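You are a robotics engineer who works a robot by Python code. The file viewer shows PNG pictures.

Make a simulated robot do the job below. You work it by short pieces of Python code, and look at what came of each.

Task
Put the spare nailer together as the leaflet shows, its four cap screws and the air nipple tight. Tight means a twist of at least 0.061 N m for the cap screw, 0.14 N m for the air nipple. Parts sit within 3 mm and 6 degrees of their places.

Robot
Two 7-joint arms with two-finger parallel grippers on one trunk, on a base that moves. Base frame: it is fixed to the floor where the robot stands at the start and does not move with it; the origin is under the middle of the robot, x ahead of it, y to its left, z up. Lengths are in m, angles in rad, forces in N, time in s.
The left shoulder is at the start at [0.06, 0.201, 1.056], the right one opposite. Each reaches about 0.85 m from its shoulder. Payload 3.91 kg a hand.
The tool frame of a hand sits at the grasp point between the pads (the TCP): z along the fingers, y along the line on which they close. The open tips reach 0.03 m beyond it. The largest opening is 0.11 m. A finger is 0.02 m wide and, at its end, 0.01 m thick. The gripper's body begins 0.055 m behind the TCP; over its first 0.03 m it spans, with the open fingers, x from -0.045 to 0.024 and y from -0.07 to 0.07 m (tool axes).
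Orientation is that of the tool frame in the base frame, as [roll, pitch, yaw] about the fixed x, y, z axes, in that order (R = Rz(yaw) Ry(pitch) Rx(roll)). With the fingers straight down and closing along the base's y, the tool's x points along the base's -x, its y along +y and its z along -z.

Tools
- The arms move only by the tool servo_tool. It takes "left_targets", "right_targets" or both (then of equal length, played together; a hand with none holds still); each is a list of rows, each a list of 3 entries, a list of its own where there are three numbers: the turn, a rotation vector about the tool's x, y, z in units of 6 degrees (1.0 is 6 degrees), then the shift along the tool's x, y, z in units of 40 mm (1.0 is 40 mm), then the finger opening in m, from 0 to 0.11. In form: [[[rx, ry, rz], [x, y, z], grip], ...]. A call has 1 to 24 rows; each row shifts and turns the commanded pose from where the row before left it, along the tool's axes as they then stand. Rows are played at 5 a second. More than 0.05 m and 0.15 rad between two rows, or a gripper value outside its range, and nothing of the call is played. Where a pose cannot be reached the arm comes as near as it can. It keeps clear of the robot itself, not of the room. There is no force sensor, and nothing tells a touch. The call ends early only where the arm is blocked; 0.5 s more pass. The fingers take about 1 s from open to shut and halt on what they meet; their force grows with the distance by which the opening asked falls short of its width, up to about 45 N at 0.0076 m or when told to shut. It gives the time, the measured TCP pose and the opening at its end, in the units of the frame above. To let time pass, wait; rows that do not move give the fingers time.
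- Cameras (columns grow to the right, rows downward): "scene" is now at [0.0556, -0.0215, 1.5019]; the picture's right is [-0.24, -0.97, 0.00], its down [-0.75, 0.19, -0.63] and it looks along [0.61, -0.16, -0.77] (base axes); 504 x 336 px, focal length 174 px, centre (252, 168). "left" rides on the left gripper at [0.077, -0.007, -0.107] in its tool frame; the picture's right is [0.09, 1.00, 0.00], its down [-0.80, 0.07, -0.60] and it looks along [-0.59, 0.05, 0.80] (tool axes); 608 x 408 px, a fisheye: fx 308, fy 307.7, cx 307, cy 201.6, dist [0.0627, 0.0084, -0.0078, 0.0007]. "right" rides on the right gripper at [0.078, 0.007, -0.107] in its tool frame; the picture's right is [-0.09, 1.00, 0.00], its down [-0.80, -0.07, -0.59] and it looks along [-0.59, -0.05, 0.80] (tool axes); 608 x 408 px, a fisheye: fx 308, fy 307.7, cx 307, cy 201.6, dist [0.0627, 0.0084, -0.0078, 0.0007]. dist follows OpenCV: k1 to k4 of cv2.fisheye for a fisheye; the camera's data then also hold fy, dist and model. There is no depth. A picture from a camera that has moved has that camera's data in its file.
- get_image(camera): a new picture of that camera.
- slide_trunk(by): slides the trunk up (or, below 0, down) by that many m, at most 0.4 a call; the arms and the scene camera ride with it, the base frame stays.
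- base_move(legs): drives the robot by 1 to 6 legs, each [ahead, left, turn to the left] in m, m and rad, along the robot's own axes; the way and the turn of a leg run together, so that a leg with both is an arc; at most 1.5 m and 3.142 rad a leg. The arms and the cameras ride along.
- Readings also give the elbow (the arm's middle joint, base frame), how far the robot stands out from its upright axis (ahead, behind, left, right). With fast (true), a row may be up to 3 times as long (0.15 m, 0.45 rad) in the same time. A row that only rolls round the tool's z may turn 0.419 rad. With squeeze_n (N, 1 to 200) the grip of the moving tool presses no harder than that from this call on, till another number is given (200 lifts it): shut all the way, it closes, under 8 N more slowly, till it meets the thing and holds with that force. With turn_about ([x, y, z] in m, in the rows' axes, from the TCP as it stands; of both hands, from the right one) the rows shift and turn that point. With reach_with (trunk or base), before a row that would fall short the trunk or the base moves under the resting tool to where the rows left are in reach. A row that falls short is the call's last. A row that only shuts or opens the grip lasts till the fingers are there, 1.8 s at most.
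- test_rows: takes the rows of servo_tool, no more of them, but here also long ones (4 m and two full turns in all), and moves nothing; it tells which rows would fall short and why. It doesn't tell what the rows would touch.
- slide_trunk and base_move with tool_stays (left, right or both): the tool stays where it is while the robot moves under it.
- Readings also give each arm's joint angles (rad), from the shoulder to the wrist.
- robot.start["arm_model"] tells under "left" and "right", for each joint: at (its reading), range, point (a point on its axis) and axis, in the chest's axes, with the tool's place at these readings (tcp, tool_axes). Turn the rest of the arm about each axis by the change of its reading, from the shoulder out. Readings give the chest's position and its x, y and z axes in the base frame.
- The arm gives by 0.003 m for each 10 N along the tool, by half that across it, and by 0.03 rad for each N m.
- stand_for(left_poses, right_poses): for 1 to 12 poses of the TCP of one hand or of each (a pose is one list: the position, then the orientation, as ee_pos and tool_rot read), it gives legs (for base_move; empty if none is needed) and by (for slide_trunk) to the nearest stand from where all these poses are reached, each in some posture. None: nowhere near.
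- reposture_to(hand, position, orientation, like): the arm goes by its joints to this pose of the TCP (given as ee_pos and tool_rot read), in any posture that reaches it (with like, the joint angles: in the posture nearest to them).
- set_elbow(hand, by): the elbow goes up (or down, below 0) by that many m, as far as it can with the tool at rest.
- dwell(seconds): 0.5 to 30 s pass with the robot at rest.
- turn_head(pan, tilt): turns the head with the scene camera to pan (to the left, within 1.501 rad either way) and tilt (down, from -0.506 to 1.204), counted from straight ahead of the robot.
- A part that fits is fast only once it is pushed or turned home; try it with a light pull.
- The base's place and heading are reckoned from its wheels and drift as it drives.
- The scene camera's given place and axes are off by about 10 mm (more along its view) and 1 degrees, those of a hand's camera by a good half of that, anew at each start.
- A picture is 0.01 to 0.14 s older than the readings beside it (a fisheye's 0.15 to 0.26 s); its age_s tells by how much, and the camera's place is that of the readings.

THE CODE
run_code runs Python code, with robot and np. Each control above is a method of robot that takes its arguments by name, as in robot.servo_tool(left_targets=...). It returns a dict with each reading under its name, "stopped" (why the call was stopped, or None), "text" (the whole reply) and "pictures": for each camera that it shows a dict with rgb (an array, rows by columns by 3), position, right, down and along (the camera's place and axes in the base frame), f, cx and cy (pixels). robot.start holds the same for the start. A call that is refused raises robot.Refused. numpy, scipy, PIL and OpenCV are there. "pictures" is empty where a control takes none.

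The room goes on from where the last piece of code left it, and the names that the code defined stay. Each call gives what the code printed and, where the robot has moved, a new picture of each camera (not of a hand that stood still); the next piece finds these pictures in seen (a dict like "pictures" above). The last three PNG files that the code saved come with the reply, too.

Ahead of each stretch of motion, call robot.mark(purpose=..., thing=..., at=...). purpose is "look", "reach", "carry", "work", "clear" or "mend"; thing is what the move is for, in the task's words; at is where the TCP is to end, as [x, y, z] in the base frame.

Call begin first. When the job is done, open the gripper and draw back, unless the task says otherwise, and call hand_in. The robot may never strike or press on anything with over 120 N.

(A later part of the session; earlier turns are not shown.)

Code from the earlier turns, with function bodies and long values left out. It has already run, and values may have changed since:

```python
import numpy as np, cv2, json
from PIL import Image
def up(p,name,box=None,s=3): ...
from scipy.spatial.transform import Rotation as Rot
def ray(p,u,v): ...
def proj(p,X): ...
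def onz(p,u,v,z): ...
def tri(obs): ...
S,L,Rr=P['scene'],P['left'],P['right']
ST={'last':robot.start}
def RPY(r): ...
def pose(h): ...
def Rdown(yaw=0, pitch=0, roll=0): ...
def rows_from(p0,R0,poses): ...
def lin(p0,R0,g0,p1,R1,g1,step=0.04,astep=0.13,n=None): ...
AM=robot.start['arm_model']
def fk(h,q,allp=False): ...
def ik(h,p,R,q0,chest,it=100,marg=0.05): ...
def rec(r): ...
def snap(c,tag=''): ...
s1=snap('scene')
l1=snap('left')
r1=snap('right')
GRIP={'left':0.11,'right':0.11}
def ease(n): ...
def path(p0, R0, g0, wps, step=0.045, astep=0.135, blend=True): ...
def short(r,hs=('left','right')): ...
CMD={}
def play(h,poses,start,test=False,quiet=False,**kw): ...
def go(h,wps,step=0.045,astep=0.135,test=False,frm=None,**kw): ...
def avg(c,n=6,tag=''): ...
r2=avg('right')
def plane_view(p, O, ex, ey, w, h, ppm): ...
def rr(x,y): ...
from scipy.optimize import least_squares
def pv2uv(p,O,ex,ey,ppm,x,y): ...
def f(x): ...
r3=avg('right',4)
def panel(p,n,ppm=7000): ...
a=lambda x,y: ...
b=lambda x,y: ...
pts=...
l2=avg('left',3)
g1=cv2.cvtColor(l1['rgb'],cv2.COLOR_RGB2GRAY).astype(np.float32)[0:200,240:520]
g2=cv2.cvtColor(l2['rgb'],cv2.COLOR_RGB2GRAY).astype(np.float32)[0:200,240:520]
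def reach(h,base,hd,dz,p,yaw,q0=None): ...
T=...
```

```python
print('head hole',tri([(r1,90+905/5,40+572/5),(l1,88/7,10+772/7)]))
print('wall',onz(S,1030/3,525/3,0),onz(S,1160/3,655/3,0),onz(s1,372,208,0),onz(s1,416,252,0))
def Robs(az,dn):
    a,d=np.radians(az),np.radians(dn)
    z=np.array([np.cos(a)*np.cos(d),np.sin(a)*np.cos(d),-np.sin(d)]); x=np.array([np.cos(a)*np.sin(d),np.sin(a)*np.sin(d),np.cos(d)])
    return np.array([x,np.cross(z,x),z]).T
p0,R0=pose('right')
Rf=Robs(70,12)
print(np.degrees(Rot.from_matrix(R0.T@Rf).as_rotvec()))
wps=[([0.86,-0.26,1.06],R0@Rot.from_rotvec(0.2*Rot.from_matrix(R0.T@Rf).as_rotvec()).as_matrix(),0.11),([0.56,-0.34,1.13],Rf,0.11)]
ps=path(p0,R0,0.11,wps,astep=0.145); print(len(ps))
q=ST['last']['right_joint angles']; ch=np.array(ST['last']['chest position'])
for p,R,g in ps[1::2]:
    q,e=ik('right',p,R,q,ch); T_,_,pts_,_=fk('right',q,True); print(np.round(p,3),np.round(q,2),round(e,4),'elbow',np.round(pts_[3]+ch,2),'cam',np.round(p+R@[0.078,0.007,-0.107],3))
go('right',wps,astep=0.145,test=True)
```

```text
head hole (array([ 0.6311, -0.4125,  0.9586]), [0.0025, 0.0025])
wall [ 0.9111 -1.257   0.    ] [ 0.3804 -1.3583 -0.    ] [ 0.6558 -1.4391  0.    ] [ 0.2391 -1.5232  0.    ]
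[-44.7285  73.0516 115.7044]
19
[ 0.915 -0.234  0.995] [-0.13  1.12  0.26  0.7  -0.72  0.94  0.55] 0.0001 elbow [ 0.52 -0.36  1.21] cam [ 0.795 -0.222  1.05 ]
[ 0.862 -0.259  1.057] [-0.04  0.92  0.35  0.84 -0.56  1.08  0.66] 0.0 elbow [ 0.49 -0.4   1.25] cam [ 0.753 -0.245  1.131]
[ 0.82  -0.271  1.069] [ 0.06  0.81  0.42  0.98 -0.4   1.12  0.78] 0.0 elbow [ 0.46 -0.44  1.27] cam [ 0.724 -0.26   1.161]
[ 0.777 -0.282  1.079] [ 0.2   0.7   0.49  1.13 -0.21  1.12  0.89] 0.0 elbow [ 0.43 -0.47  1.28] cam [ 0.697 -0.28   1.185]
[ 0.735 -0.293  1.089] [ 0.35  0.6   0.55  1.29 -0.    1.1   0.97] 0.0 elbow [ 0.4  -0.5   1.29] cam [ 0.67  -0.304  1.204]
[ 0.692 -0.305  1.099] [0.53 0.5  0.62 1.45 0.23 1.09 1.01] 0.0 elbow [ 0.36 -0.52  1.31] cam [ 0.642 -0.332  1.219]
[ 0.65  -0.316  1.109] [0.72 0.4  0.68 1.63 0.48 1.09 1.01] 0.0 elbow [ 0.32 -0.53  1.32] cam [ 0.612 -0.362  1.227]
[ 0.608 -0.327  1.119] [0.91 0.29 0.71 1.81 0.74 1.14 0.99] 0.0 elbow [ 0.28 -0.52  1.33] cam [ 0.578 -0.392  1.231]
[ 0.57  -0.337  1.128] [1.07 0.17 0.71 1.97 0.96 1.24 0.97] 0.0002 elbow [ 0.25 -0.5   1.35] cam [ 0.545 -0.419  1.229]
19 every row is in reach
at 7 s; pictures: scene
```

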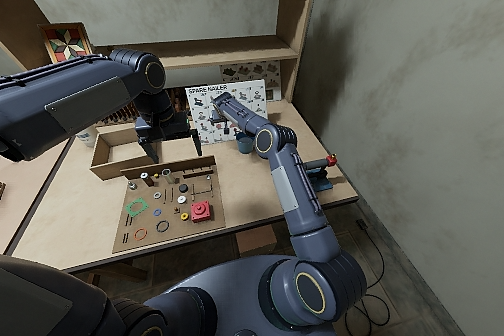

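```python
robot.mark(purpose='clear',thing='the leaflet',at=[0.56,-0.34,1.13])
r=go('right',wps,astep=0.145)
r4=snap('right')
robot.mark(purpose='reach',thing='the spare nailer and its parts',at=[0.59,-0.366,1.139])
r=rec(robot.base_move(legs=[[0.02,-0.148,-0.386]])); print(r['text'])
l3=avg('left',4); r5=avg('right',2); s3=snap('scene')
```

```text
t=11.1
 right pos [0.5608, -0.3406, 1.1317] rot [-3.11, -1.364, 1.186] gap 0.11 q [1.049, 0.133, 0.637, 2.007, 1.026, 1.281, 0.974]
  err mm [ 0.8 -0.6  1.7] deg [ 0.28  0.29 -0.28]
clock: 13.0
left_ee_pos: [0.5877, -0.3672, 1.139]
left_tool_rot: [3.14, -0.002, 2.758]
left_finger_gap: 0.1099
left_joint angles: [-0.424, 0.374, 0.091, 1.461, -0.337, 1.491, 0.571]
left_elbow: [0.4055, -0.1123, 1.3699]
right_ee_pos: [0.4476, -0.6275, 1.1325]
right_tool_rot: [-3.117, -1.365, 0.813]
right_finger_gap: 0.11
right_joint angles: [1.049, 0.133, 0.637, 2.005, 1.025, 1.283, 0.974]
right_elbow: [0.0939, -0.65, 1.3562]
trunk travel left (down, up): [-0.501, 0.089]
robot x, y, heading: [0.1504, -0.2862, -0.386]
stands out: [0.488, 0.287, 0.334, 0.44]
chest position: [0.1513, -0.2922, 1.0557]
chest axes: [[0.9276, -0.3735, -0.0014], [0.3735, 0.9276, 0.0008], [0.001, -0.0013, 1.0]]
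head pan, tilt: [-0.248, 0.883]
at 13 s; pictures: scene, right, left
```

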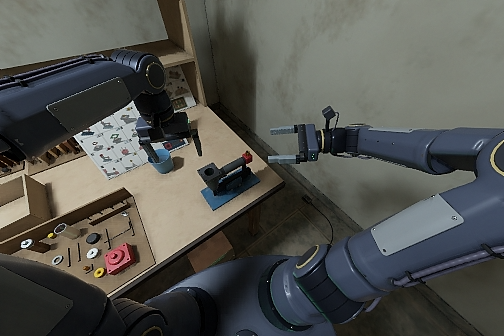

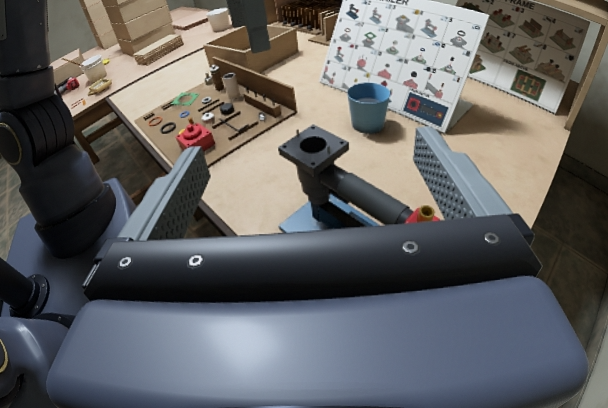

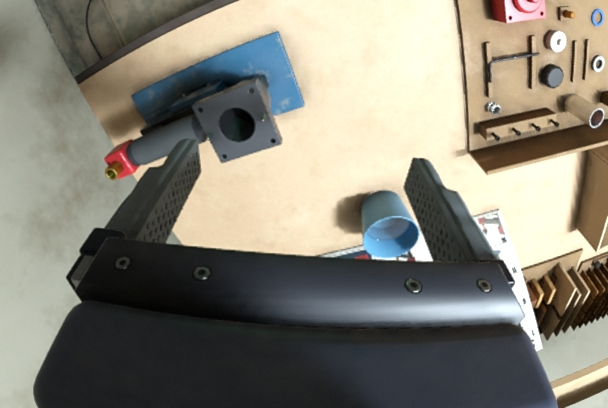

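```python
def crop(p,c,half,s=8,name=None,marks=None,gain=1.0,gamma=1.0):
    hw,hh=(half,half) if np.isscalar(half) else half
    u0=int(round(c[0]-hw)); v0=int(round(c[1]-hh))
    src=p['f32'] if 'f32' in p else p['rgb'].astype(np.float32)
    M=np.array([[1/s,0,u0-0.5+0.5/s],[0,1/s,v0-0.5+0.5/s]])
    im=cv2.warpAffine(src,M,(int(2*hw*s),int(2*hh*s)),flags=cv2.INTER_LANCZOS4|cv2.WARP_INVERSE_MAP)
    im=np.ascontiguousarray((255*np.clip(im*gain/255,0,1)**gamma).astype(np.uint8))
    for m in marks or []:
        col=m[1] if isinstance(m,tuple) else (255,0,255); pts=np.atleast_2d(m[0] if isinstance(m,tuple) else m)
        for u,v in pts: cv2.circle(im,(int((u-u0)*s*16-8),int((v-v0)*s*16-8)),24 if len(pts)>1 else 48,col,-1,cv2.LINE_AA,4)
    for t in range((u0//10+1)*10,u0+2*hw,10):
        cv2.line(im,((t-u0)*s,0),((t-u0)*s,8),(255,255,0),1); cv2.putText(im,str(t),((t-u0)*s-14,20),0,0.42,(255,255,0),1)
    for t in range((v0//10+1)*10,v0+2*hh,10):
        cv2.line(im,(0,(t-v0)*s),(8,(t-v0)*s),(255,255,0),1); cv2.putText(im,str(t),(10,(t-v0)*s+4),0,0.42,(255,255,0),1)
    if name: Image.fromarray(im).save(name)
    return im
def side(ims,name):
    H=max(i.shape[0] for i in ims)
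    Image.fromarray(np.hstack([np.pad(i,((0,H-i.shape[0]),(0,4),(0,0))) for i in ims])).save(name)
side([crop(l3,(238,122),50,9,gamma=0.7),crop(r5,(314,152),50,9,gamma=0.7)],'a.png')
crop(r5,(225,105),(80,55),9,'b.png')
```

```text
at 13 s; pictures: a.png, b.png
```

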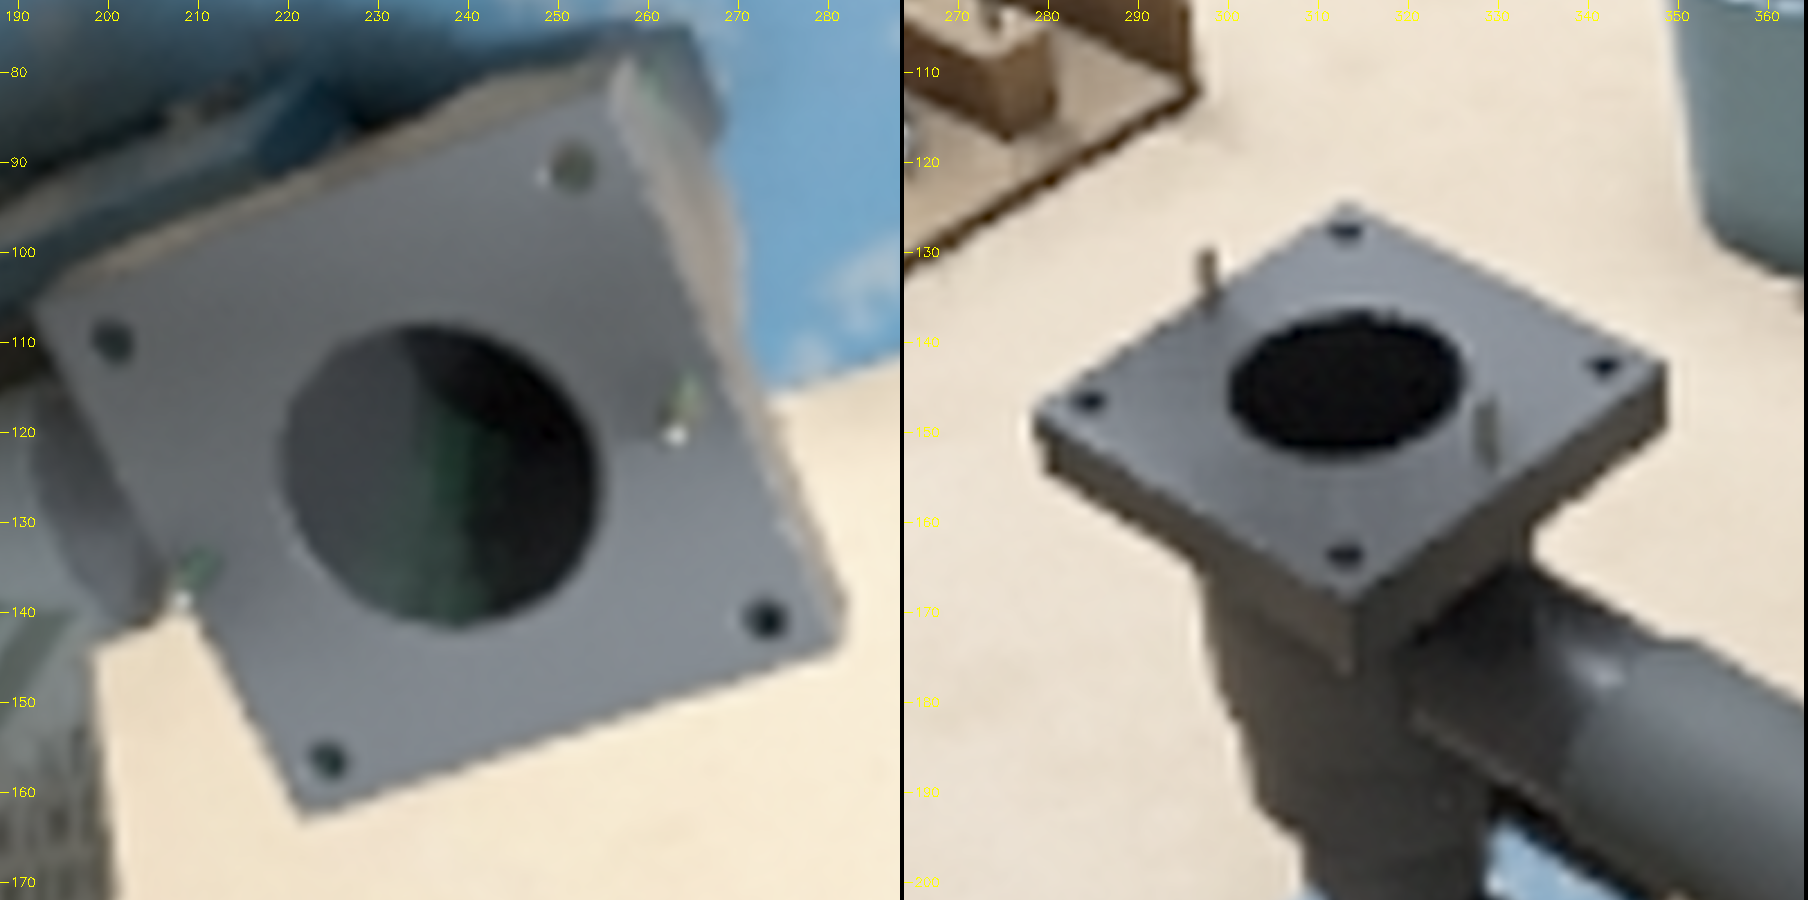

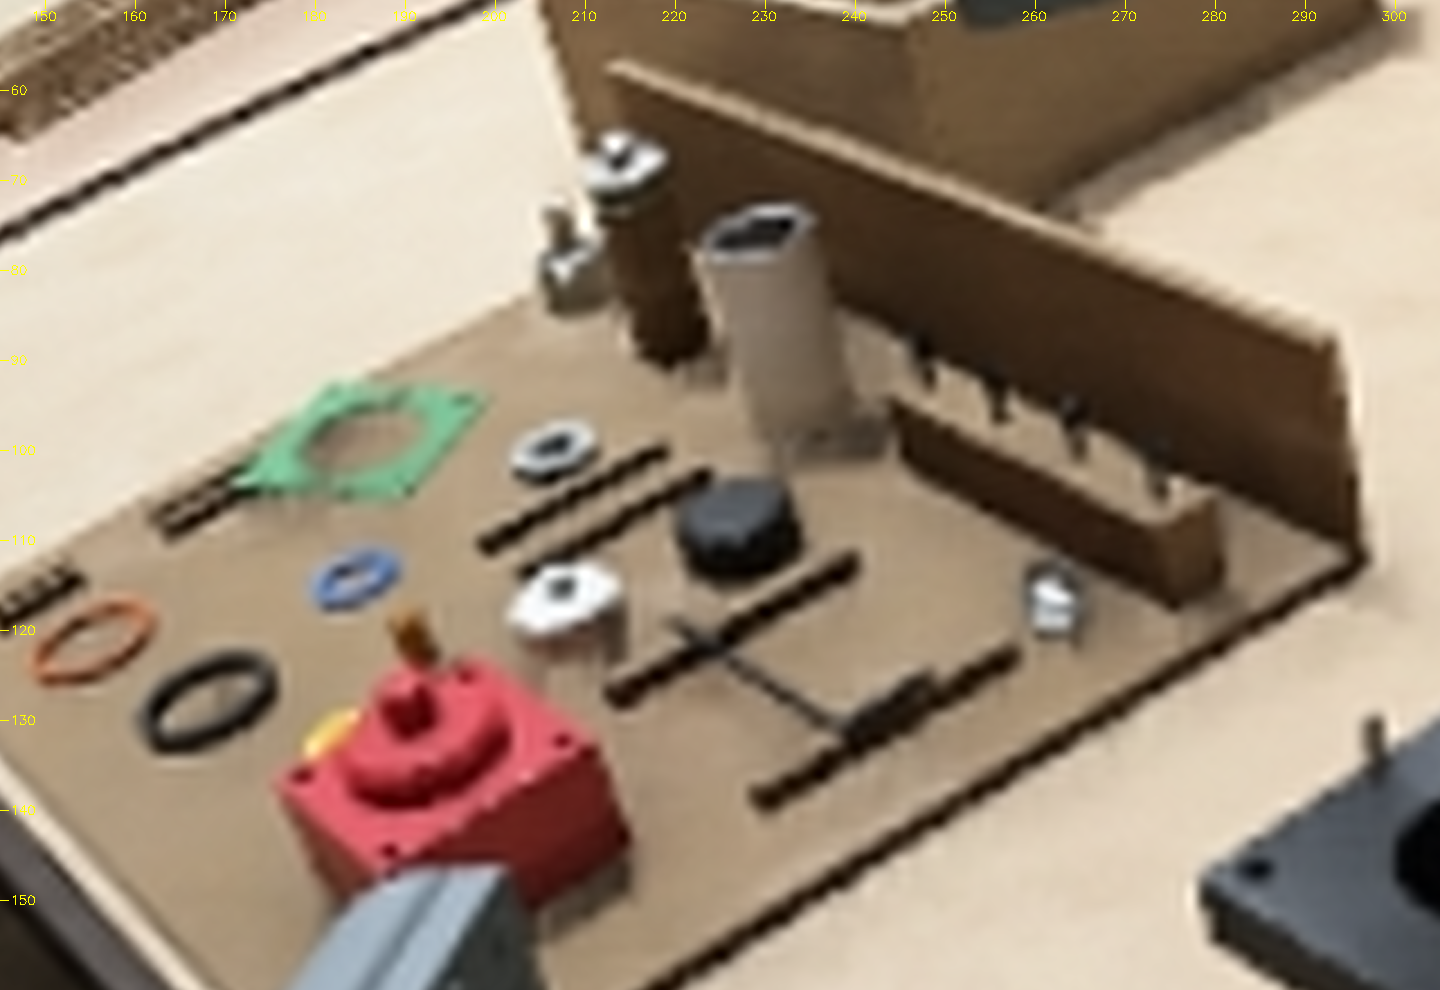

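```python
def blob(p,c,r,dark=True,ch=None,it=3):
    src=p['f32'] if 'f32' in p else p['rgb'].astype(np.float32)
    g=src.mean(2) if ch is None else src@np.array(ch,float)
    c=np.array(c,float)
    for _ in range(it):
        xs=np.arange(-r,r+1e-6,0.25); X,Y=np.meshgrid(xs,xs); 
        im=cv2.remap(g.astype(np.float32),(c[0]+X-0.5).astype(np.float32),(c[1]+Y-0.5).astype(np.float32),cv2.INTER_CUBIC)
        if not dark: im=-im
        D=np.hypot(X,Y); bg=np.median(im[(D>r*0.8)&(D<=r)]); w=np.clip((bg-im)-0.3*(bg-im[D<=r].min()),0,None)*(D<=r)
        c=c+[(w*X).sum()/w.sum(),(w*Y).sum()/w.sum()]
    return c
OBS=[]  # (picture, name, uv)
def add(p,name,uv): OBS.append((p,name,np.array(uv,float)))
# head holes: N/F = near/far (x), L/R = left/right (y)
for n,uv in dict(hNL=(251.6,90.7),hNR=(200.4,110),hFR=(224.4,156.4),hFL=(273.2,140.9)).items(): add(l3,n,blob(l3,uv,4))
for n,uv in dict(hNL=(284.6,146.5),hNR=(313,163.6),hFR=(341.8,142.6),hFL=(313.2,127.7)).items(): add(r5,n,blob(r5,uv,2.5))
for n,(x,y) in dict(hNL=(860,346),hNR=(614,384),hFR=(678,600),hFL=(905,572)).items(): add(r1,n,blob(r1,(90+x/5,40+y/5),4))
add(l1,'hFL',(88/7,10+772/7))
for n,uv in dict(cNR=(188.6,144.6),cNL=(178.6,136.2),cFL=(196.5,125),cFR=(207.5,132.3),grey=(168.2,127.7),orange=(155.5,121.2),blue=(184.6,114.2),washer=(206.5,99.4),gasket=(185.6,98.6),cyl=(229.2,75.8),nipple=(207,73.2)).items(): add(r5,n,uv)
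for k,n in dict(capholeA='cNR',capholeB='cNL',capholeC='cFL').items():
    add(L,n,blob(L,a(*pts[k][0]),3.5)); add(l1,n,blob(l1,b(*pts[k][1]),3.5))
add(l1,'cFR',blob(l1,b(216,222),3.5))
for k in ('grey','orange','blue','washer','gasket','cyl','nipple','bumper','valve','defl','filter','spring'):
    add(L,k,a(*pts[k][0])); add(l1,k,b(*pts[k][1]))
c=lambda x,y:(340+x/4,80+y/4)
for n,xy in dict(orange=(767,166),grey=(623,192),blue=(639,314),gasket=(756,386),cNR=(273,225),cFR=(266,342),bumper=(458,242),nipple=(771,578)).items(): add(Rr,n,c(*xy))
add(Rr,'inlet',(50+165/4,100+582/4)); add(r1,'inlet',(90+120/5,40+585/5))
side([crop(r1,(540,105),(68,90),5),crop(l3,(540,70),(68,70),6)],'a.png')
side([crop(l3,(116,165),22,12),crop(r5,(424,212),22,12),crop(r4,(304,130),(150,130),2)],'b.png')
```

```text
at 13 s; pictures: a.png, b.png
```

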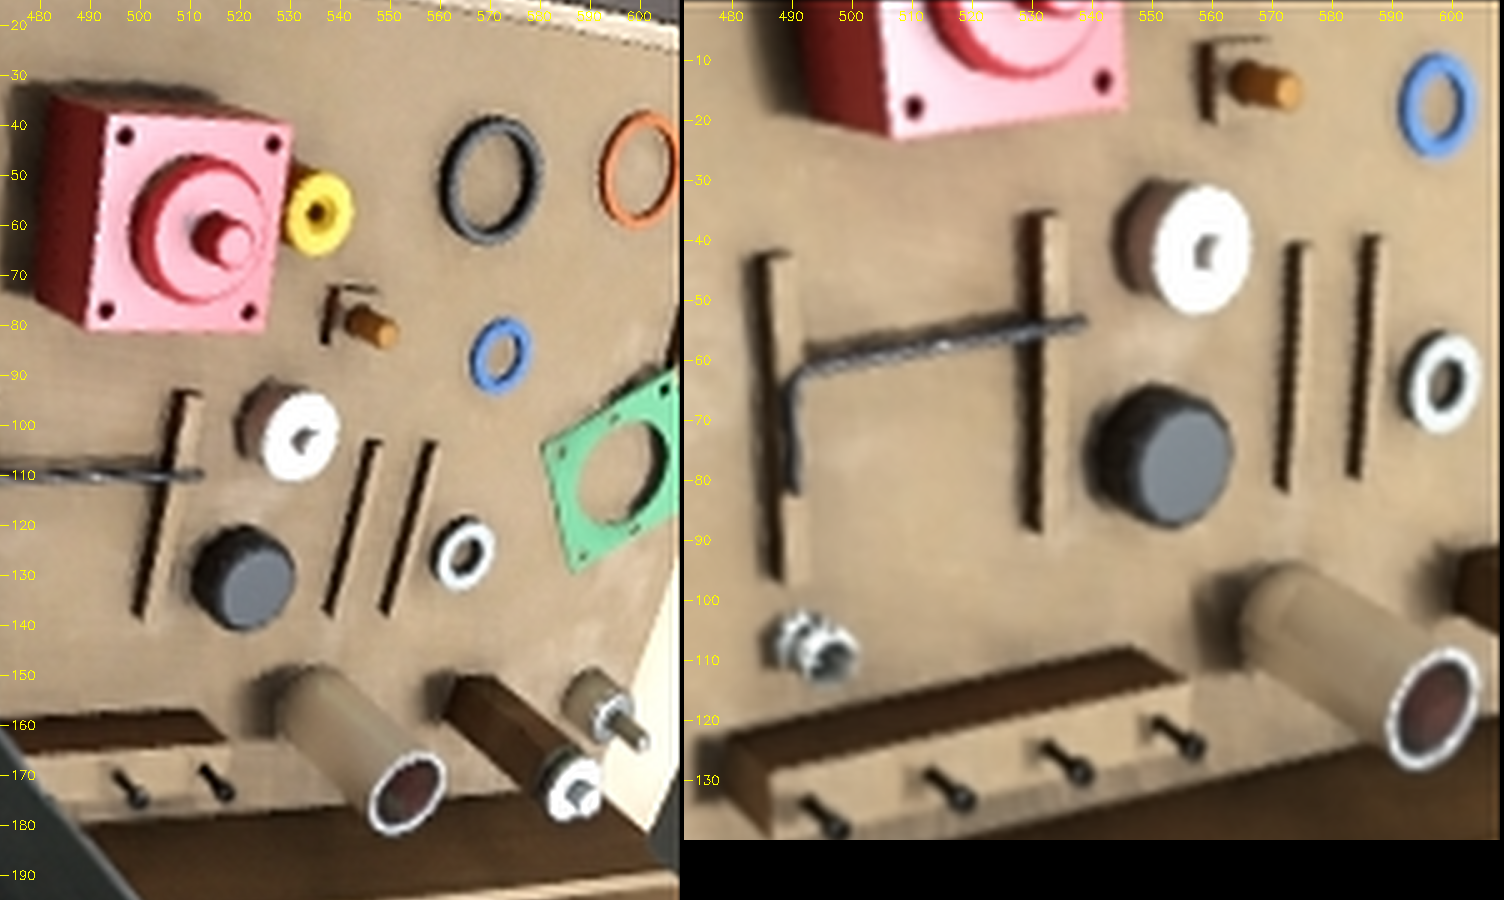

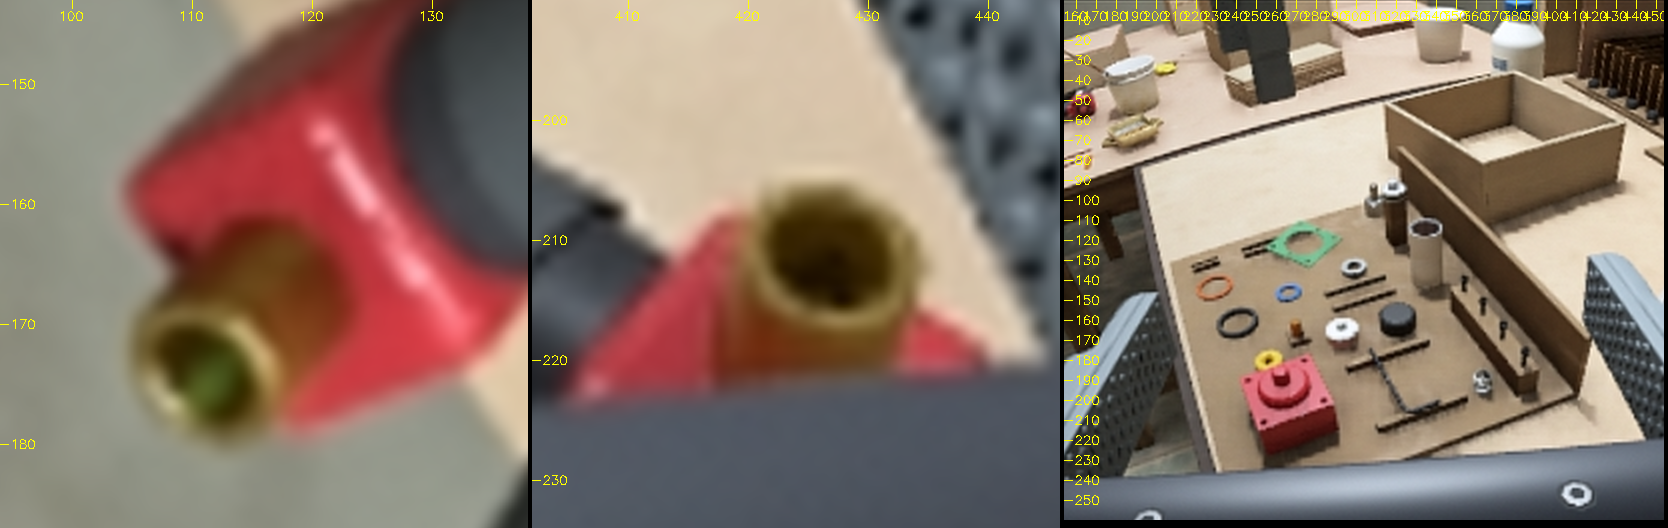

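```python
for n,uv in dict(cNR=(497,42),cNL=(526.6,43.8),cFR=(493.2,77),cFL=(521.8,77.4)).items(): add(r1,n,blob(r1,uv,3))
for n,uv in dict(grey=(570.6,50.6),orange=(600.6,48.6),blue=(572.4,86),washer=(565,125.6),gasket=(596.6,109.6),cyl=(553.4,173.6),nipple=(600.4,163.2),bumper=(536,57.6),valve=(531.4,102),defl=(522.2,132.2),filter=(549.4,81.6),piston=(588.6,174.4)).items(): add(r1,n,uv)
for n,uv in dict(cFR=(510.4,17.8),cFL=(541.8,13.5)).items(): add(l3,n,blob(l3,uv,3))
for n,uv in dict(blue=(598,17.3),washer=(599,63.5),cyl=(596.8,118),valve=(558.4,41.5),defl=(554.4,77.6),filter=(572.5,15.2),spring=(496.5,109.3),inlet=(111,172.6)).items(): add(l3,n,uv)
add(r5,'inlet',(426.8,211.3)); add(r5,'piston',(213.6,65.8))
def T4(R,p): T=np.eye(4); T[:3,:3]=R; T[:3,3]=p; return T
def dT(x): return T4(Rot.from_rotvec(x[3:6]).as_matrix(),x[:3])
def camT(p):
    R=np.array([p['right'],p['down'],p['along']]).T; U,_,V=np.linalg.svd(R); return T4(U@V,p['position'])
def setT(p,T):
    q=dict(p); q['position']=T[:3,3]; q['right'],q['down'],q['along']=T[:3,:3].T; return q
def meanT(Ts,w=None): return T4(Rot.from_matrix([T[:3,:3] for T in Ts]).mean(w).as_matrix(),np.average([T[:3,3] for T in Ts],0,w))
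NOM={h:meanT([np.linalg.inv(T4(p['tR'],p['tp']))@camT(p) for p in ps_]) for h,ps_ in (('left',(L,l1,l2,l3)),('right',(Rr,r1,r2,r3,r4,r5)))}
print(NOM)
def toolT(p): return meanT([T4(p['tR'],p['tp']),camT(p)@np.linalg.inv(NOM[p['cam']])])
for p in (L,Rr): p['stand']=0
for p in (l1,r1,r2,r3,r4,l2): p['stand']=1
ERR={'left':np.zeros(6),'right':np.zeros(6)}
def cal(p,d=None):
    T=toolT(p)
    if d is not None: T=T@dT(d)
    return setT(p,T@NOM[p['cam']]@dT(ERR[p['cam']]))
def BA(obs,extra=None,verbose=True,sig=0.4):
    pics=[]
    for p,n,uv in obs:
        if not any(p is q for q in pics): pics.append(p)
    idx=lambda p:[i for i,q in enumerate(pics) if q is p][0]
    names=sorted({n for p,n,uv in obs if sum(o[1]==n for o in obs)>1})
    X0=np.array([tri([(cal(p),*uv) for p,m,uv in obs if m==n])[0] for n in names])
    TT=[toolT(p) for p in pics]
    grp=[(np.array([names.index(n) for q,n,uv in obs if q is p and n in names],int),np.array([uv for q,n,uv in obs if q is p and n in names])) for p in pics]
    def unpack(x): return x[:6],x[6:12],x[12:18].reshape(2,3),x[18:18+6*len(pics)].reshape(-1,6),x[18+6*len(pics):].reshape(-1,3)
    def f(x):
        eL,eR,B,D,X=unpack(x); res=[eL/np.r_[[.005]*3,[.01]*3],eR/np.r_[[.005]*3,[.01]*3],(B/[.005,.005,.008]).ravel(),(D/np.r_[[.0005]*3,[.0015]*3]).ravel()]
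        for i,p in enumerate(pics):
            T=TT[i]@dT(D[i])@NOM[p['cam']]@dT(eL if p['cam']=='left' else eR)
            if 'stand' in p:
                bb=B[p['stand']]; T=dT(np.r_[bb[0],bb[1],0,0,0,bb[2]])@T
            res.append(((proj(setT(p,T),X[grp[i][0]])-grp[i][1])/sig).ravel())
        if extra: res.append(extra(eL,eR,dict(zip(names,X))))
        return np.concatenate(res)
    x0=np.r_[ERR['left'],ERR['right'],np.zeros(6+6*len(pics)),X0.ravel()]
    s=least_squares(f,x0,loss='soft_l1',f_scale=2,x_scale=0.001)
    eL,eR,B,D,X=unpack(s.x); sd=np.sqrt(np.diag(np.linalg.inv(s.jac.T@s.jac)))
    if verbose:
        print('L mm/deg',eL[:3]*1e3,np.degrees(eL[3:]),'sd',np.round(sd[:3]*1e3,1),np.round(np.degrees(sd[3:6]),2)); print('R',eR[:3]*1e3,np.degrees(eR[3:]),'sd',np.round(sd[6:9]*1e3,1),np.round(np.degrees(sd[9:12]),2)); print('base',B)
        k=18+6*len(pics)
        for i,p in enumerate(pics):
            m=2*len(grp[i][0]); e=s.fun[k:k+m].reshape(-1,2)*sig; k+=m
            print(p['cam'],p.get('id'),'rms',round(float(np.sqrt((e**2).mean())),2),'d',np.round(D[i,:3]*1e3,1),np.round(np.degrees(D[i,3:]),2),[(names[j],np.round(v,1).tolist()) for j,v in zip(grp[i][0],e) if np.abs(v).max()>1])
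    return eL,eR,dict(zip(names,X)),s
eL,eR,W,s=BA(OBS)
for k,v in W.items(): print(k,v)
```

```text
{'left': array([[ 0.0887, -0.8007, -0.5925,  0.0765],
       [ 0.9961,  0.0719,  0.0521, -0.0067],
       [ 0.0009, -0.5947,  0.8039, -0.1065],
       [ 0.    ,  0.    ,  0.    ,  1.    ]]), 'right': array([[-0.0879, -0.8015, -0.5915,  0.0774],
       [ 0.9961, -0.0711, -0.0518,  0.0074],
       [-0.0006, -0.5938,  0.8046, -0.1069],
       [ 0.    ,  0.    ,  0.    ,  1.    ]])}
L mm/deg [ 3.1195 -0.5084 -1.1905] [-0.5918 -0.2505 -0.3833] sd [3.5 1.5 3.3] [0.19 0.12 0.18]
R [ 0.7992  6.3014 -1.2992] [-0.5563 -0.4299  0.2319] sd [1.9 1.1 3.3] [0.13 0.09 0.21]
base [[ 0.0001 -0.003  -0.0013]
 [-0.0023 -0.0015 -0.0004]]
left 9 rms 0.26 d [ 0.1  0.  -0. ] [0.03 0.   0.01] []
right 10 rms 0.22 d [-0.1  0.1  0.1] [-0.01 -0.01  0.02] []
right 2 rms 0.17 d [ 0.3 -0.  -0.1] [-0.05  0.01 -0.03] []
left 1 rms 0.16 d [-0.3 -0.  -0. ] [-0.02 -0.03 -0.02] []
left None rms 0.22 d [0.2 0.  0. ] [0.   0.01 0.01] []
right None rms 0.2 d [-0.2 -0.1  0. ] [ 0.07 -0.01  0.02] []
blue [0.6103 0.1374 0.7889]
bumper [0.5597 0.0225 0.802 ]
cFL [ 0.5906 -0.0165  0.824 ]
cFR [ 0.592  -0.0726  0.824 ]
cNL [ 0.5346 -0.0177  0.8241]
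cNR [ 0.5359 -0.0737  0.8235]
cyl [0.7636 0.0864 0.8576]
defl [0.7035 0.0285 0.8008]
filter [0.5993 0.0569 0.8091]
gasket [0.6549 0.2229 0.7929]
grey [0.543  0.1112 0.7905]
hFL [ 0.6345 -0.4157  0.962 ]
hFR [ 0.6359 -0.4719  0.9617]
hNL [ 0.5785 -0.4171  0.9618]
hNR [ 0.5796 -0.4732  0.9619]
inlet [ 0.611  -0.6236  0.9595]
nipple [0.7657 0.2547 0.8276]
orange [0.5302 0.1922 0.7896]
piston [0.7591 0.1672 0.8753]
spring [ 0.7401 -0.0882  0.8002]
valve [0.6426 0.0345 0.8004]
washer [0.6935 0.1428 0.7934]
at 13 s; pictures: none, as the robot has not moved
```

```python
ERR['left'],ERR['right']=eL,eR
def toolcam(p): return setT(p,NOM[p['cam']]@dT(ERR[p['cam']]))
def fing(gap,z=(0.03,)):
    out=[]
    for s_ in (-1,1):
        for x in (-0.01,0.01):
            for zz in np.arange(-0.04,0.0301,0.005): out.append([x,s_*gap/2,zz])
        for yy in np.arange(0,0.0101,0.0025): out.append([0.01,s_*(gap/2+yy),0.03])
        for xx in np.arange(-0.01,0.0101,0.0025): out.append([xx,s_*gap/2,0.03])
    return np.array(out)
ims=[]
for p in (l3,r2):
    m=[proj(toolcam(p),fing(0.11))]
    ims.append(np.hstack([crop(p,(165,190),(55,65),7,marks=m,gamma=0.7),crop(p,(450,190),(55,75),7,marks=m,gamma=0.7)[:910]]))
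Image.fromarray(ims[0]).save('a.png'); Image.fromarray(ims[1]).save('b.png')
```

```text
at 13 s; pictures: a.png, b.png
```

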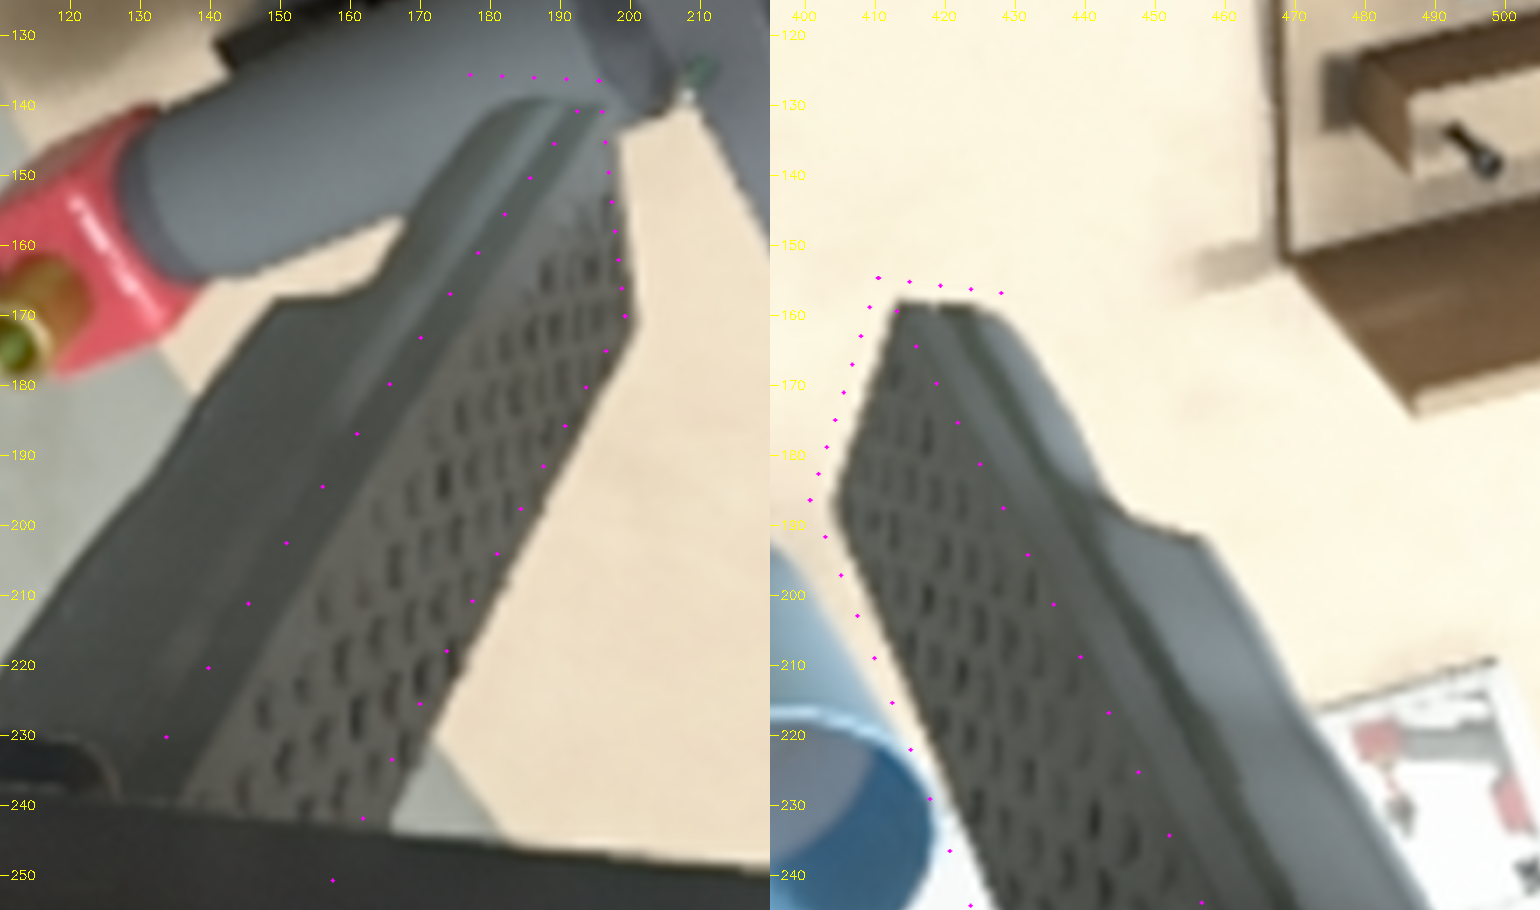

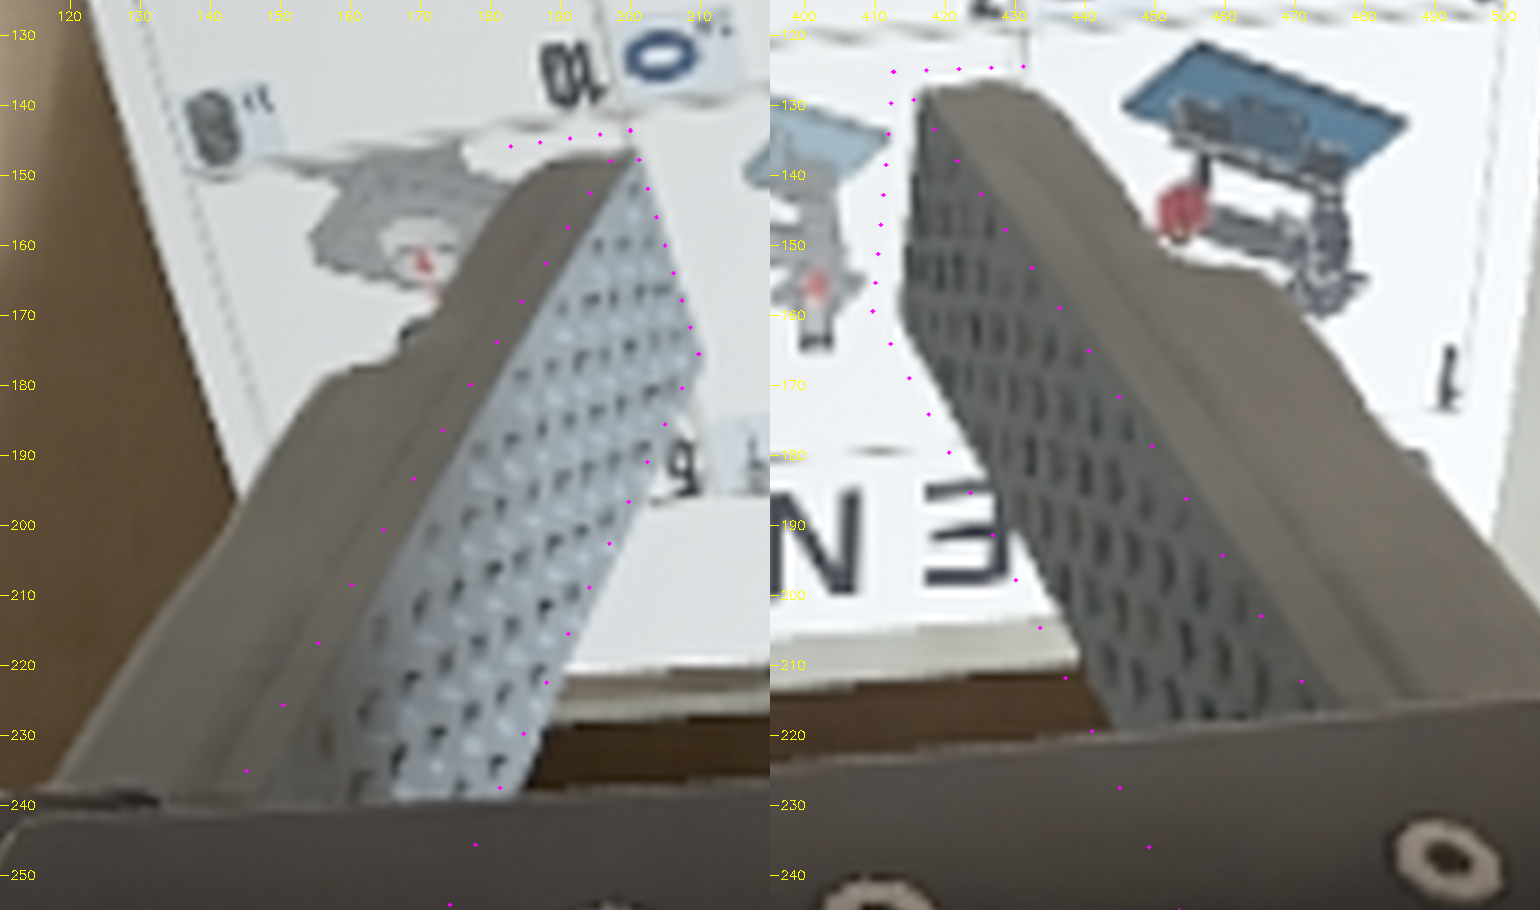

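```python
FC={'left':np.array([(197.2,139.6),(201.2,171.3),(413.3,157.9),(403.9,187.6)]),'right':np.array([(200.7,146.6),(210.6,177),(416.4,127.7),(413.4,160.8)])}
FX=np.array([[.0098,-.055,.03],[-.0098,-.055,.03],[.0098,.055,.03],[-.0098,.055,.03]])
def extra(eL,eR,W):
    res=[]
    for h,e,p in (('left',eL,l3),('right',eR,r2)):
        res.append(((proj(setT(p,NOM[h]@dT(e)),FX)-FC[h])/0.7).ravel())
    z=np.array([W[k][2] for k in ('hFL','hFR','hNL','hNR')]); res.append((z-z.mean())/0.0001)
    z=np.array([W[k][2] for k in ('cFL','cFR','cNL','cNR')]); res.append((z-z.mean())/0.0001)
    return np.concatenate(res)
eL,eR,W,s=BA(OBS,extra); print(np.round(extra(eL,eR,W)[:16]*0.7,1))
ERR['left'],ERR['right']=eL,eR
for k,v in W.items(): print(k,v)
H=np.mean([W[k] for k in ('hFL','hFR','hNL','hNR')],0); print(H)
cl3=cal(l3)
print('bore',onz(cl3,219,124,H[2]),onz(cl3,255,126,H[2]),onz(cl3,236,108,H[2]),onz(cl3,238,142,H[2]))
print('cyl rim',onz(cal(l1),*b(552,748),W['cyl'][2]),onz(cal(l1),*b(644,735),W['cyl'][2]))
print('mat',tri([(cal(l3),468.5,153),(cal(r5),296.5,111.5)]),'wall top',tri([(cal(l3),489,174),(cal(r5),293,88)]))
```

```text
L mm/deg [ 1.9547 -1.9496 -0.429 ] [-0.6756 -0.3116 -0.4076] sd [0.4 0.5 0.5] [0.16 0.1  0.1 ]
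R [-0.4794  4.6591  0.5493] [-0.683  -0.3903  0.2237] sd [0.3 0.4 0.5] [0.1  0.08 0.12]
base [[-0.     -0.0041 -0.0006]
 [-0.0029 -0.0018 -0.0002]]
left 9 rms 0.25 d [0.1 0.2 0.1] [-0.02  0.01  0.  ] []
right 10 rms 0.25 d [-0.4  0.1 -0. ] [-0.03 -0.02  0.01] []
right 2 rms 0.18 d [ 0.3  0.2 -0.3] [-0.05  0.02 -0.03] []
left 1 rms 0.17 d [-0.2 -0.2 -0.1] [ 0.01 -0.03 -0.02] []
left None rms 0.21 d [ 0.2 -0.   0. ] [0.02 0.02 0.01] []
right None rms 0.21 d [-0.2  0.  -0.1] [ 0.09 -0.01  0.01] []
[ 0.3 -0.7 -0.1  0.6  0.1 -0.6 -0.3  0.8  0.3 -0.9  0.   0.3 -0.2 -0.3
 -0.4  0.4]
blue [0.6097 0.1348 0.7885]
bumper [0.5593 0.02   0.8017]
cFL [ 0.59   -0.0188  0.8238]
cFR [ 0.5914 -0.0747  0.8238]
cNL [ 0.5341 -0.02    0.8238]
cNR [ 0.5354 -0.0759  0.8238]
cyl [0.7624 0.084  0.8573]
defl [0.7026 0.026  0.8008]
filter [0.5987 0.0544 0.8088]
gasket [0.6542 0.2201 0.7923]
grey [0.5426 0.1085 0.7901]
hFL [ 0.633  -0.4162  0.9627]
hFR [ 0.6343 -0.4719  0.9627]
hNL [ 0.5774 -0.4176  0.9627]
hNR [ 0.5785 -0.4732  0.9627]
inlet [ 0.6098 -0.6223  0.9604]
nipple [0.7647 0.2519 0.8272]
orange [0.5298 0.1894 0.789 ]
piston [0.759  0.1667 0.8733]
spring [ 0.739  -0.0903  0.8005]
valve [0.6419 0.0321 0.8002]
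washer [0.6927 0.1401 0.7931]
[ 0.6058 -0.4447  0.9627]
bore [ 0.5986 -0.4622  0.9627] [ 0.6122 -0.4282  0.9627] [ 0.5886 -0.439   0.9627] [ 0.6233 -0.4516  0.9627]
cyl rim [0.7695 0.069  0.8573] [0.7598 0.1039 0.8573]
mat (array([ 0.8191, -0.1375,  0.7881]), [0.0008, 0.0008]) wall top (array([ 0.8246, -0.1293,  0.8537]), [0.0005, 0.0005])
at 13 s; pictures: none, as the robot has not moved
```

```python
def go2(wl,wr,step=0.045,astep=0.135,test=False,**kw):
    sl,sr=pose('left'),pose('right')
    if 'left' in CMDOK: sl=CMD['left']
    if 'right' in CMDOK: sr=CMD['right']
    pl=path(sl[0],sl[1],GRIP['left'],wl,step,astep); pr=path(sr[0],sr[1],GRIP['right'],wr,step,astep)
    n=max(len(pl),len(pr)); 
    f=1.0
    while len(pl)<n: f*=0.98; pl=path(sl[0],sl[1],GRIP['left'],wl,step*f,astep*f)
    f=1.0
    while len(pr)<n: f*=0.98; pr=path(sr[0],sr[1],GRIP['right'],wr,step*f,astep*f)
    n=max(len(pl),len(pr)); pl+=[pl[-1]]*(n-len(pl)); pr+=[pr[-1]]*(n-len(pr))
    RL,RR_=rows_from(*sl,pl),rows_from(*sr,pr)
    if test: print(n,robot.test_rows(left_targets=RL[:24],right_targets=RR_[:24])['text']); return
    for i in range(0,n,24):
        r=rec(robot.servo_tool(left_targets=RL[i:i+24],right_targets=RR_[i:i+24],**kw))
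        if r['stopped']: break
    short(r)
    for h,ps in (('left',pl),('right',pr)):
        GRIP[h]=ps[-1][2]; CMD[h]=ps[-1][:2]; p,R=pose(h)
        print('  err mm',np.round((p-ps[-1][0])*1000,1),'deg',np.round(np.degrees(Rot.from_matrix(R@ps[-1][1].T).as_rotvec()),2))
    return r
CMDOK=set()
Ro=Robs(48,3); po=np.array([0.469,-0.597,1.078])-Ro@NOM['right'][:3,3]; print(po)
wl=[([0.7624,0.084,0.925],Rdown(-22),0.07)]; wr=[(po,Ro,0.11)]
go2(wl,wr,test=True)
robot.mark(purpose='reach',thing='cylinder sleeve (step 2)',at=[0.7624,0.084,0.925])
r=go2(wl,wr); print(r['chest position'],r['left_elbow'],r['right_elbow'])
l4=avg('left',4); r6=avg('right',4)
```

```text
[ 0.5322 -0.5157  0.9951]
14 every row is in reach
t=17.3
 left pos [0.7637, 0.0874, 0.9232] rot [3.141, -0.002, 2.763] gap 0.0699 q [0.607, 0.609, -0.209, 1.234, -0.152, 1.065, -0.705]
 right pos [0.5331, -0.5135, 0.9942] rot [-3.103, -1.514, 0.804] gap 0.11 q [0.796, 0.815, 0.702, 2.126, 1.325, 0.719, 0.314]
  err mm [ 1.3  3.4 -1.8] deg [0.07 0.09 0.31]
  err mm [ 0.9  2.2 -0.9] deg [-0.1   0.26  0.27]
[0.1528, -0.2912, 1.0582] [0.5042, -0.0008, 1.2802] [0.1977, -0.7943, 1.2168]
at 17 s; pictures: scene, right, left
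```

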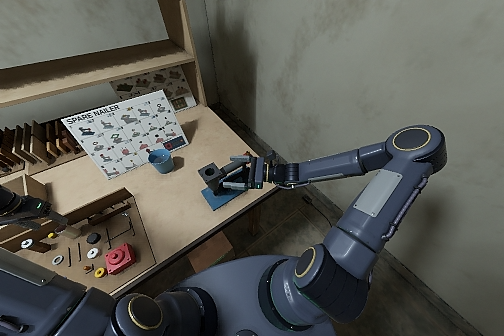

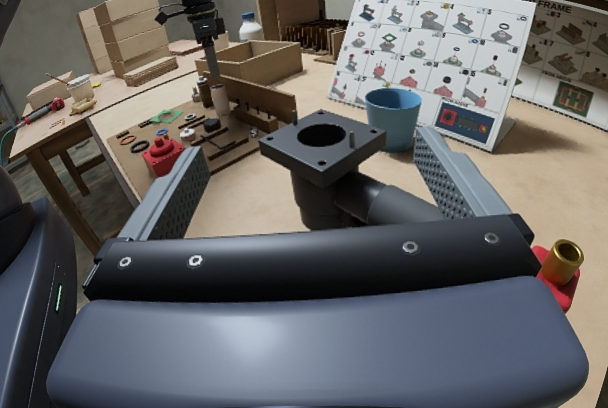

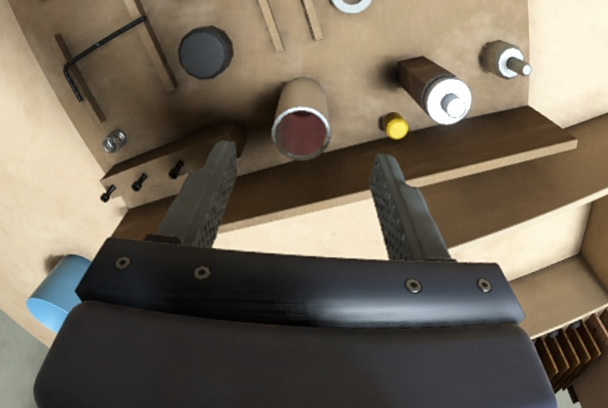

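```python
print(r['robot x, y, heading'],r['chest axes'])
def img(p): return p['f32'] if 'f32' in p else p['rgb'].astype(np.float32)
def circ(c,r,n=72,R=None,a0=0,a1=360):
    t=np.radians(np.linspace(a0,a1,n,endpoint=(a1-a0)<360)); v=np.stack([np.cos(t),np.sin(t),0*t],1)*r
    if R is not None: v=v@R.T
    return np.array(c)+v
def edges(p,uv,nrm,w=3.0,sign=0,ch=None,thr=4):
    # strongest colour edge along each normal ; sign +1: brighter along the normal
    I=img(p); s=np.arange(-w-1,w+1.01,0.25); tg=np.stack([-nrm[:,1],nrm[:,0]],1); prof=0
    for o in (-0.7,0,0.7):
        Q=uv[:,None]+s[None,:,None]*nrm[:,None]+o*tg[:,None]-0.5
        prof=prof+cv2.remap(I,Q[...,0].astype(np.float32),Q[...,1].astype(np.float32),cv2.INTER_CUBIC)/3
    d=(prof[:,4:]-prof[:,:-4]); sc=s[2:-2]
    g=np.linalg.norm(d,axis=2)/1.732 if (sign==0 and ch is None) else (d@np.array(ch if ch is not None else [1/3]*3))*(sign or 1)
    out=np.full(len(uv),np.nan); st=np.zeros(len(uv))
    for i in range(len(uv)):
        j=int(np.argmax(g[i]))
        if j<2 or j>len(sc)-3 or g[i,j]<thr: continue
        lo=j; hi=j
        while lo>0 and g[i,lo-1]>0.5*g[i,j]: lo-=1
        while hi<len(sc)-1 and g[i,hi+1]>0.5*g[i,j]: hi+=1
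        ww=g[i,lo:hi+1]-0.5*g[i,j]; out[i]=(ww*sc[lo:hi+1]).sum()/ww.sum(); st[i]=g[i,j]
    return out,st
def cnorm(p,c,r,**k):
    uv=proj(p,circ(c,r,**k)); uo=proj(p,circ(c,r*1.02,**k))
    k2=dict(k); k2['a0']=k.get('a0',0)+0.5; k2['a1']=k.get('a1',360)+0.5
    t=proj(p,circ(c,r,**k2))-uv; n=np.stack([t[:,1],-t[:,0]],1); n/=np.linalg.norm(n,axis=1)[:,None]
    n*=np.sign(((uo-uv)*n).sum(1))[:,None]
    return uv,n
def fitcirc(views,c,r,free='xyr',w=3.0,it=3,verbose=True):
    # views: list of (calibrated picture, dict(sign, ch, arcs=[(a0,a1)]))
    x=np.r_[c,r].astype(float); fi=['xyzr'.index(k) for k in free]
    for k in range(it):
        D=[]
        for p,o in views:
            for a0,a1 in o.get('arcs',[(0,360)]):
                kk=dict(n=max(6,int((a1-a0)/5)),a0=a0,a1=a1)
                uv,n=cnorm(p,x[:3],x[3],**kk); e,st=edges(p,uv,n,w if k==0 else min(w,1.8),o.get('sign',0),o.get('ch'),o.get('thr',4)); ok=np.isfinite(e)
                D.append((p,kk,ok,(uv+np.nan_to_num(e)[:,None]*n),n))
        def f(y):
            z=x.copy(); z[fi]=y
            return np.concatenate([((proj(p,circ(z[:3],z[3],**kk))-E)*n).sum(1)[ok] for p,kk,ok,E,n in D])
        s=least_squares(f,x[fi],loss='cauchy',f_scale=0.3,x_scale=0.001); x[fi]=s.x
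    if verbose: print('circle',np.round(x[:3],5),'d=%.2f mm'%(2000*x[3]),'n',len(s.fun),'med',round(float(np.median(np.abs(s.fun))),2))
    return x[:3],x[3]
c4=cal(l4); c6=cal(r6)
cc,cr=fitcirc([(c4,dict(sign=-1))],onz(c4,301,133,0.8573),0.018)
ci,cri=fitcirc([(c4,dict(sign=1))],cc,0.0155)
bc,br=fitcirc([(c6,dict(sign=1))],onz(c6,322,135,H[2]),0.0184)
side([crop(l4,(301,120),50,8,marks=[proj(c4,circ(cc,cr,24)),proj(c4,circ(ci,cri,24))]),crop(r6,(322,145),(70,50),8,marks=[proj(c6,circ(bc,br,24)),proj(c6,[W[k] for k in ('hFL','hFR','hNL','hNR')])])],'a.png')
crop(l4,(450,85),(90,60),8,'b.png')
```

```text
[0.1505, -0.2861, -0.386] [[0.9278, -0.3732, -0.0018], [0.3732, 0.9278, -0.0005], [0.0019, -0.0003, 1.0]]
circle [0.763  0.0846 0.8573] d=35.97 mm n 54 med 0.15
circle [0.7623 0.0847 0.8573] d=30.29 mm n 62 med 0.23
circle [ 0.6083 -0.4401  0.9627] d=37.15 mm n 72 med 0.1
at 17 s; pictures: a.png, b.png
```

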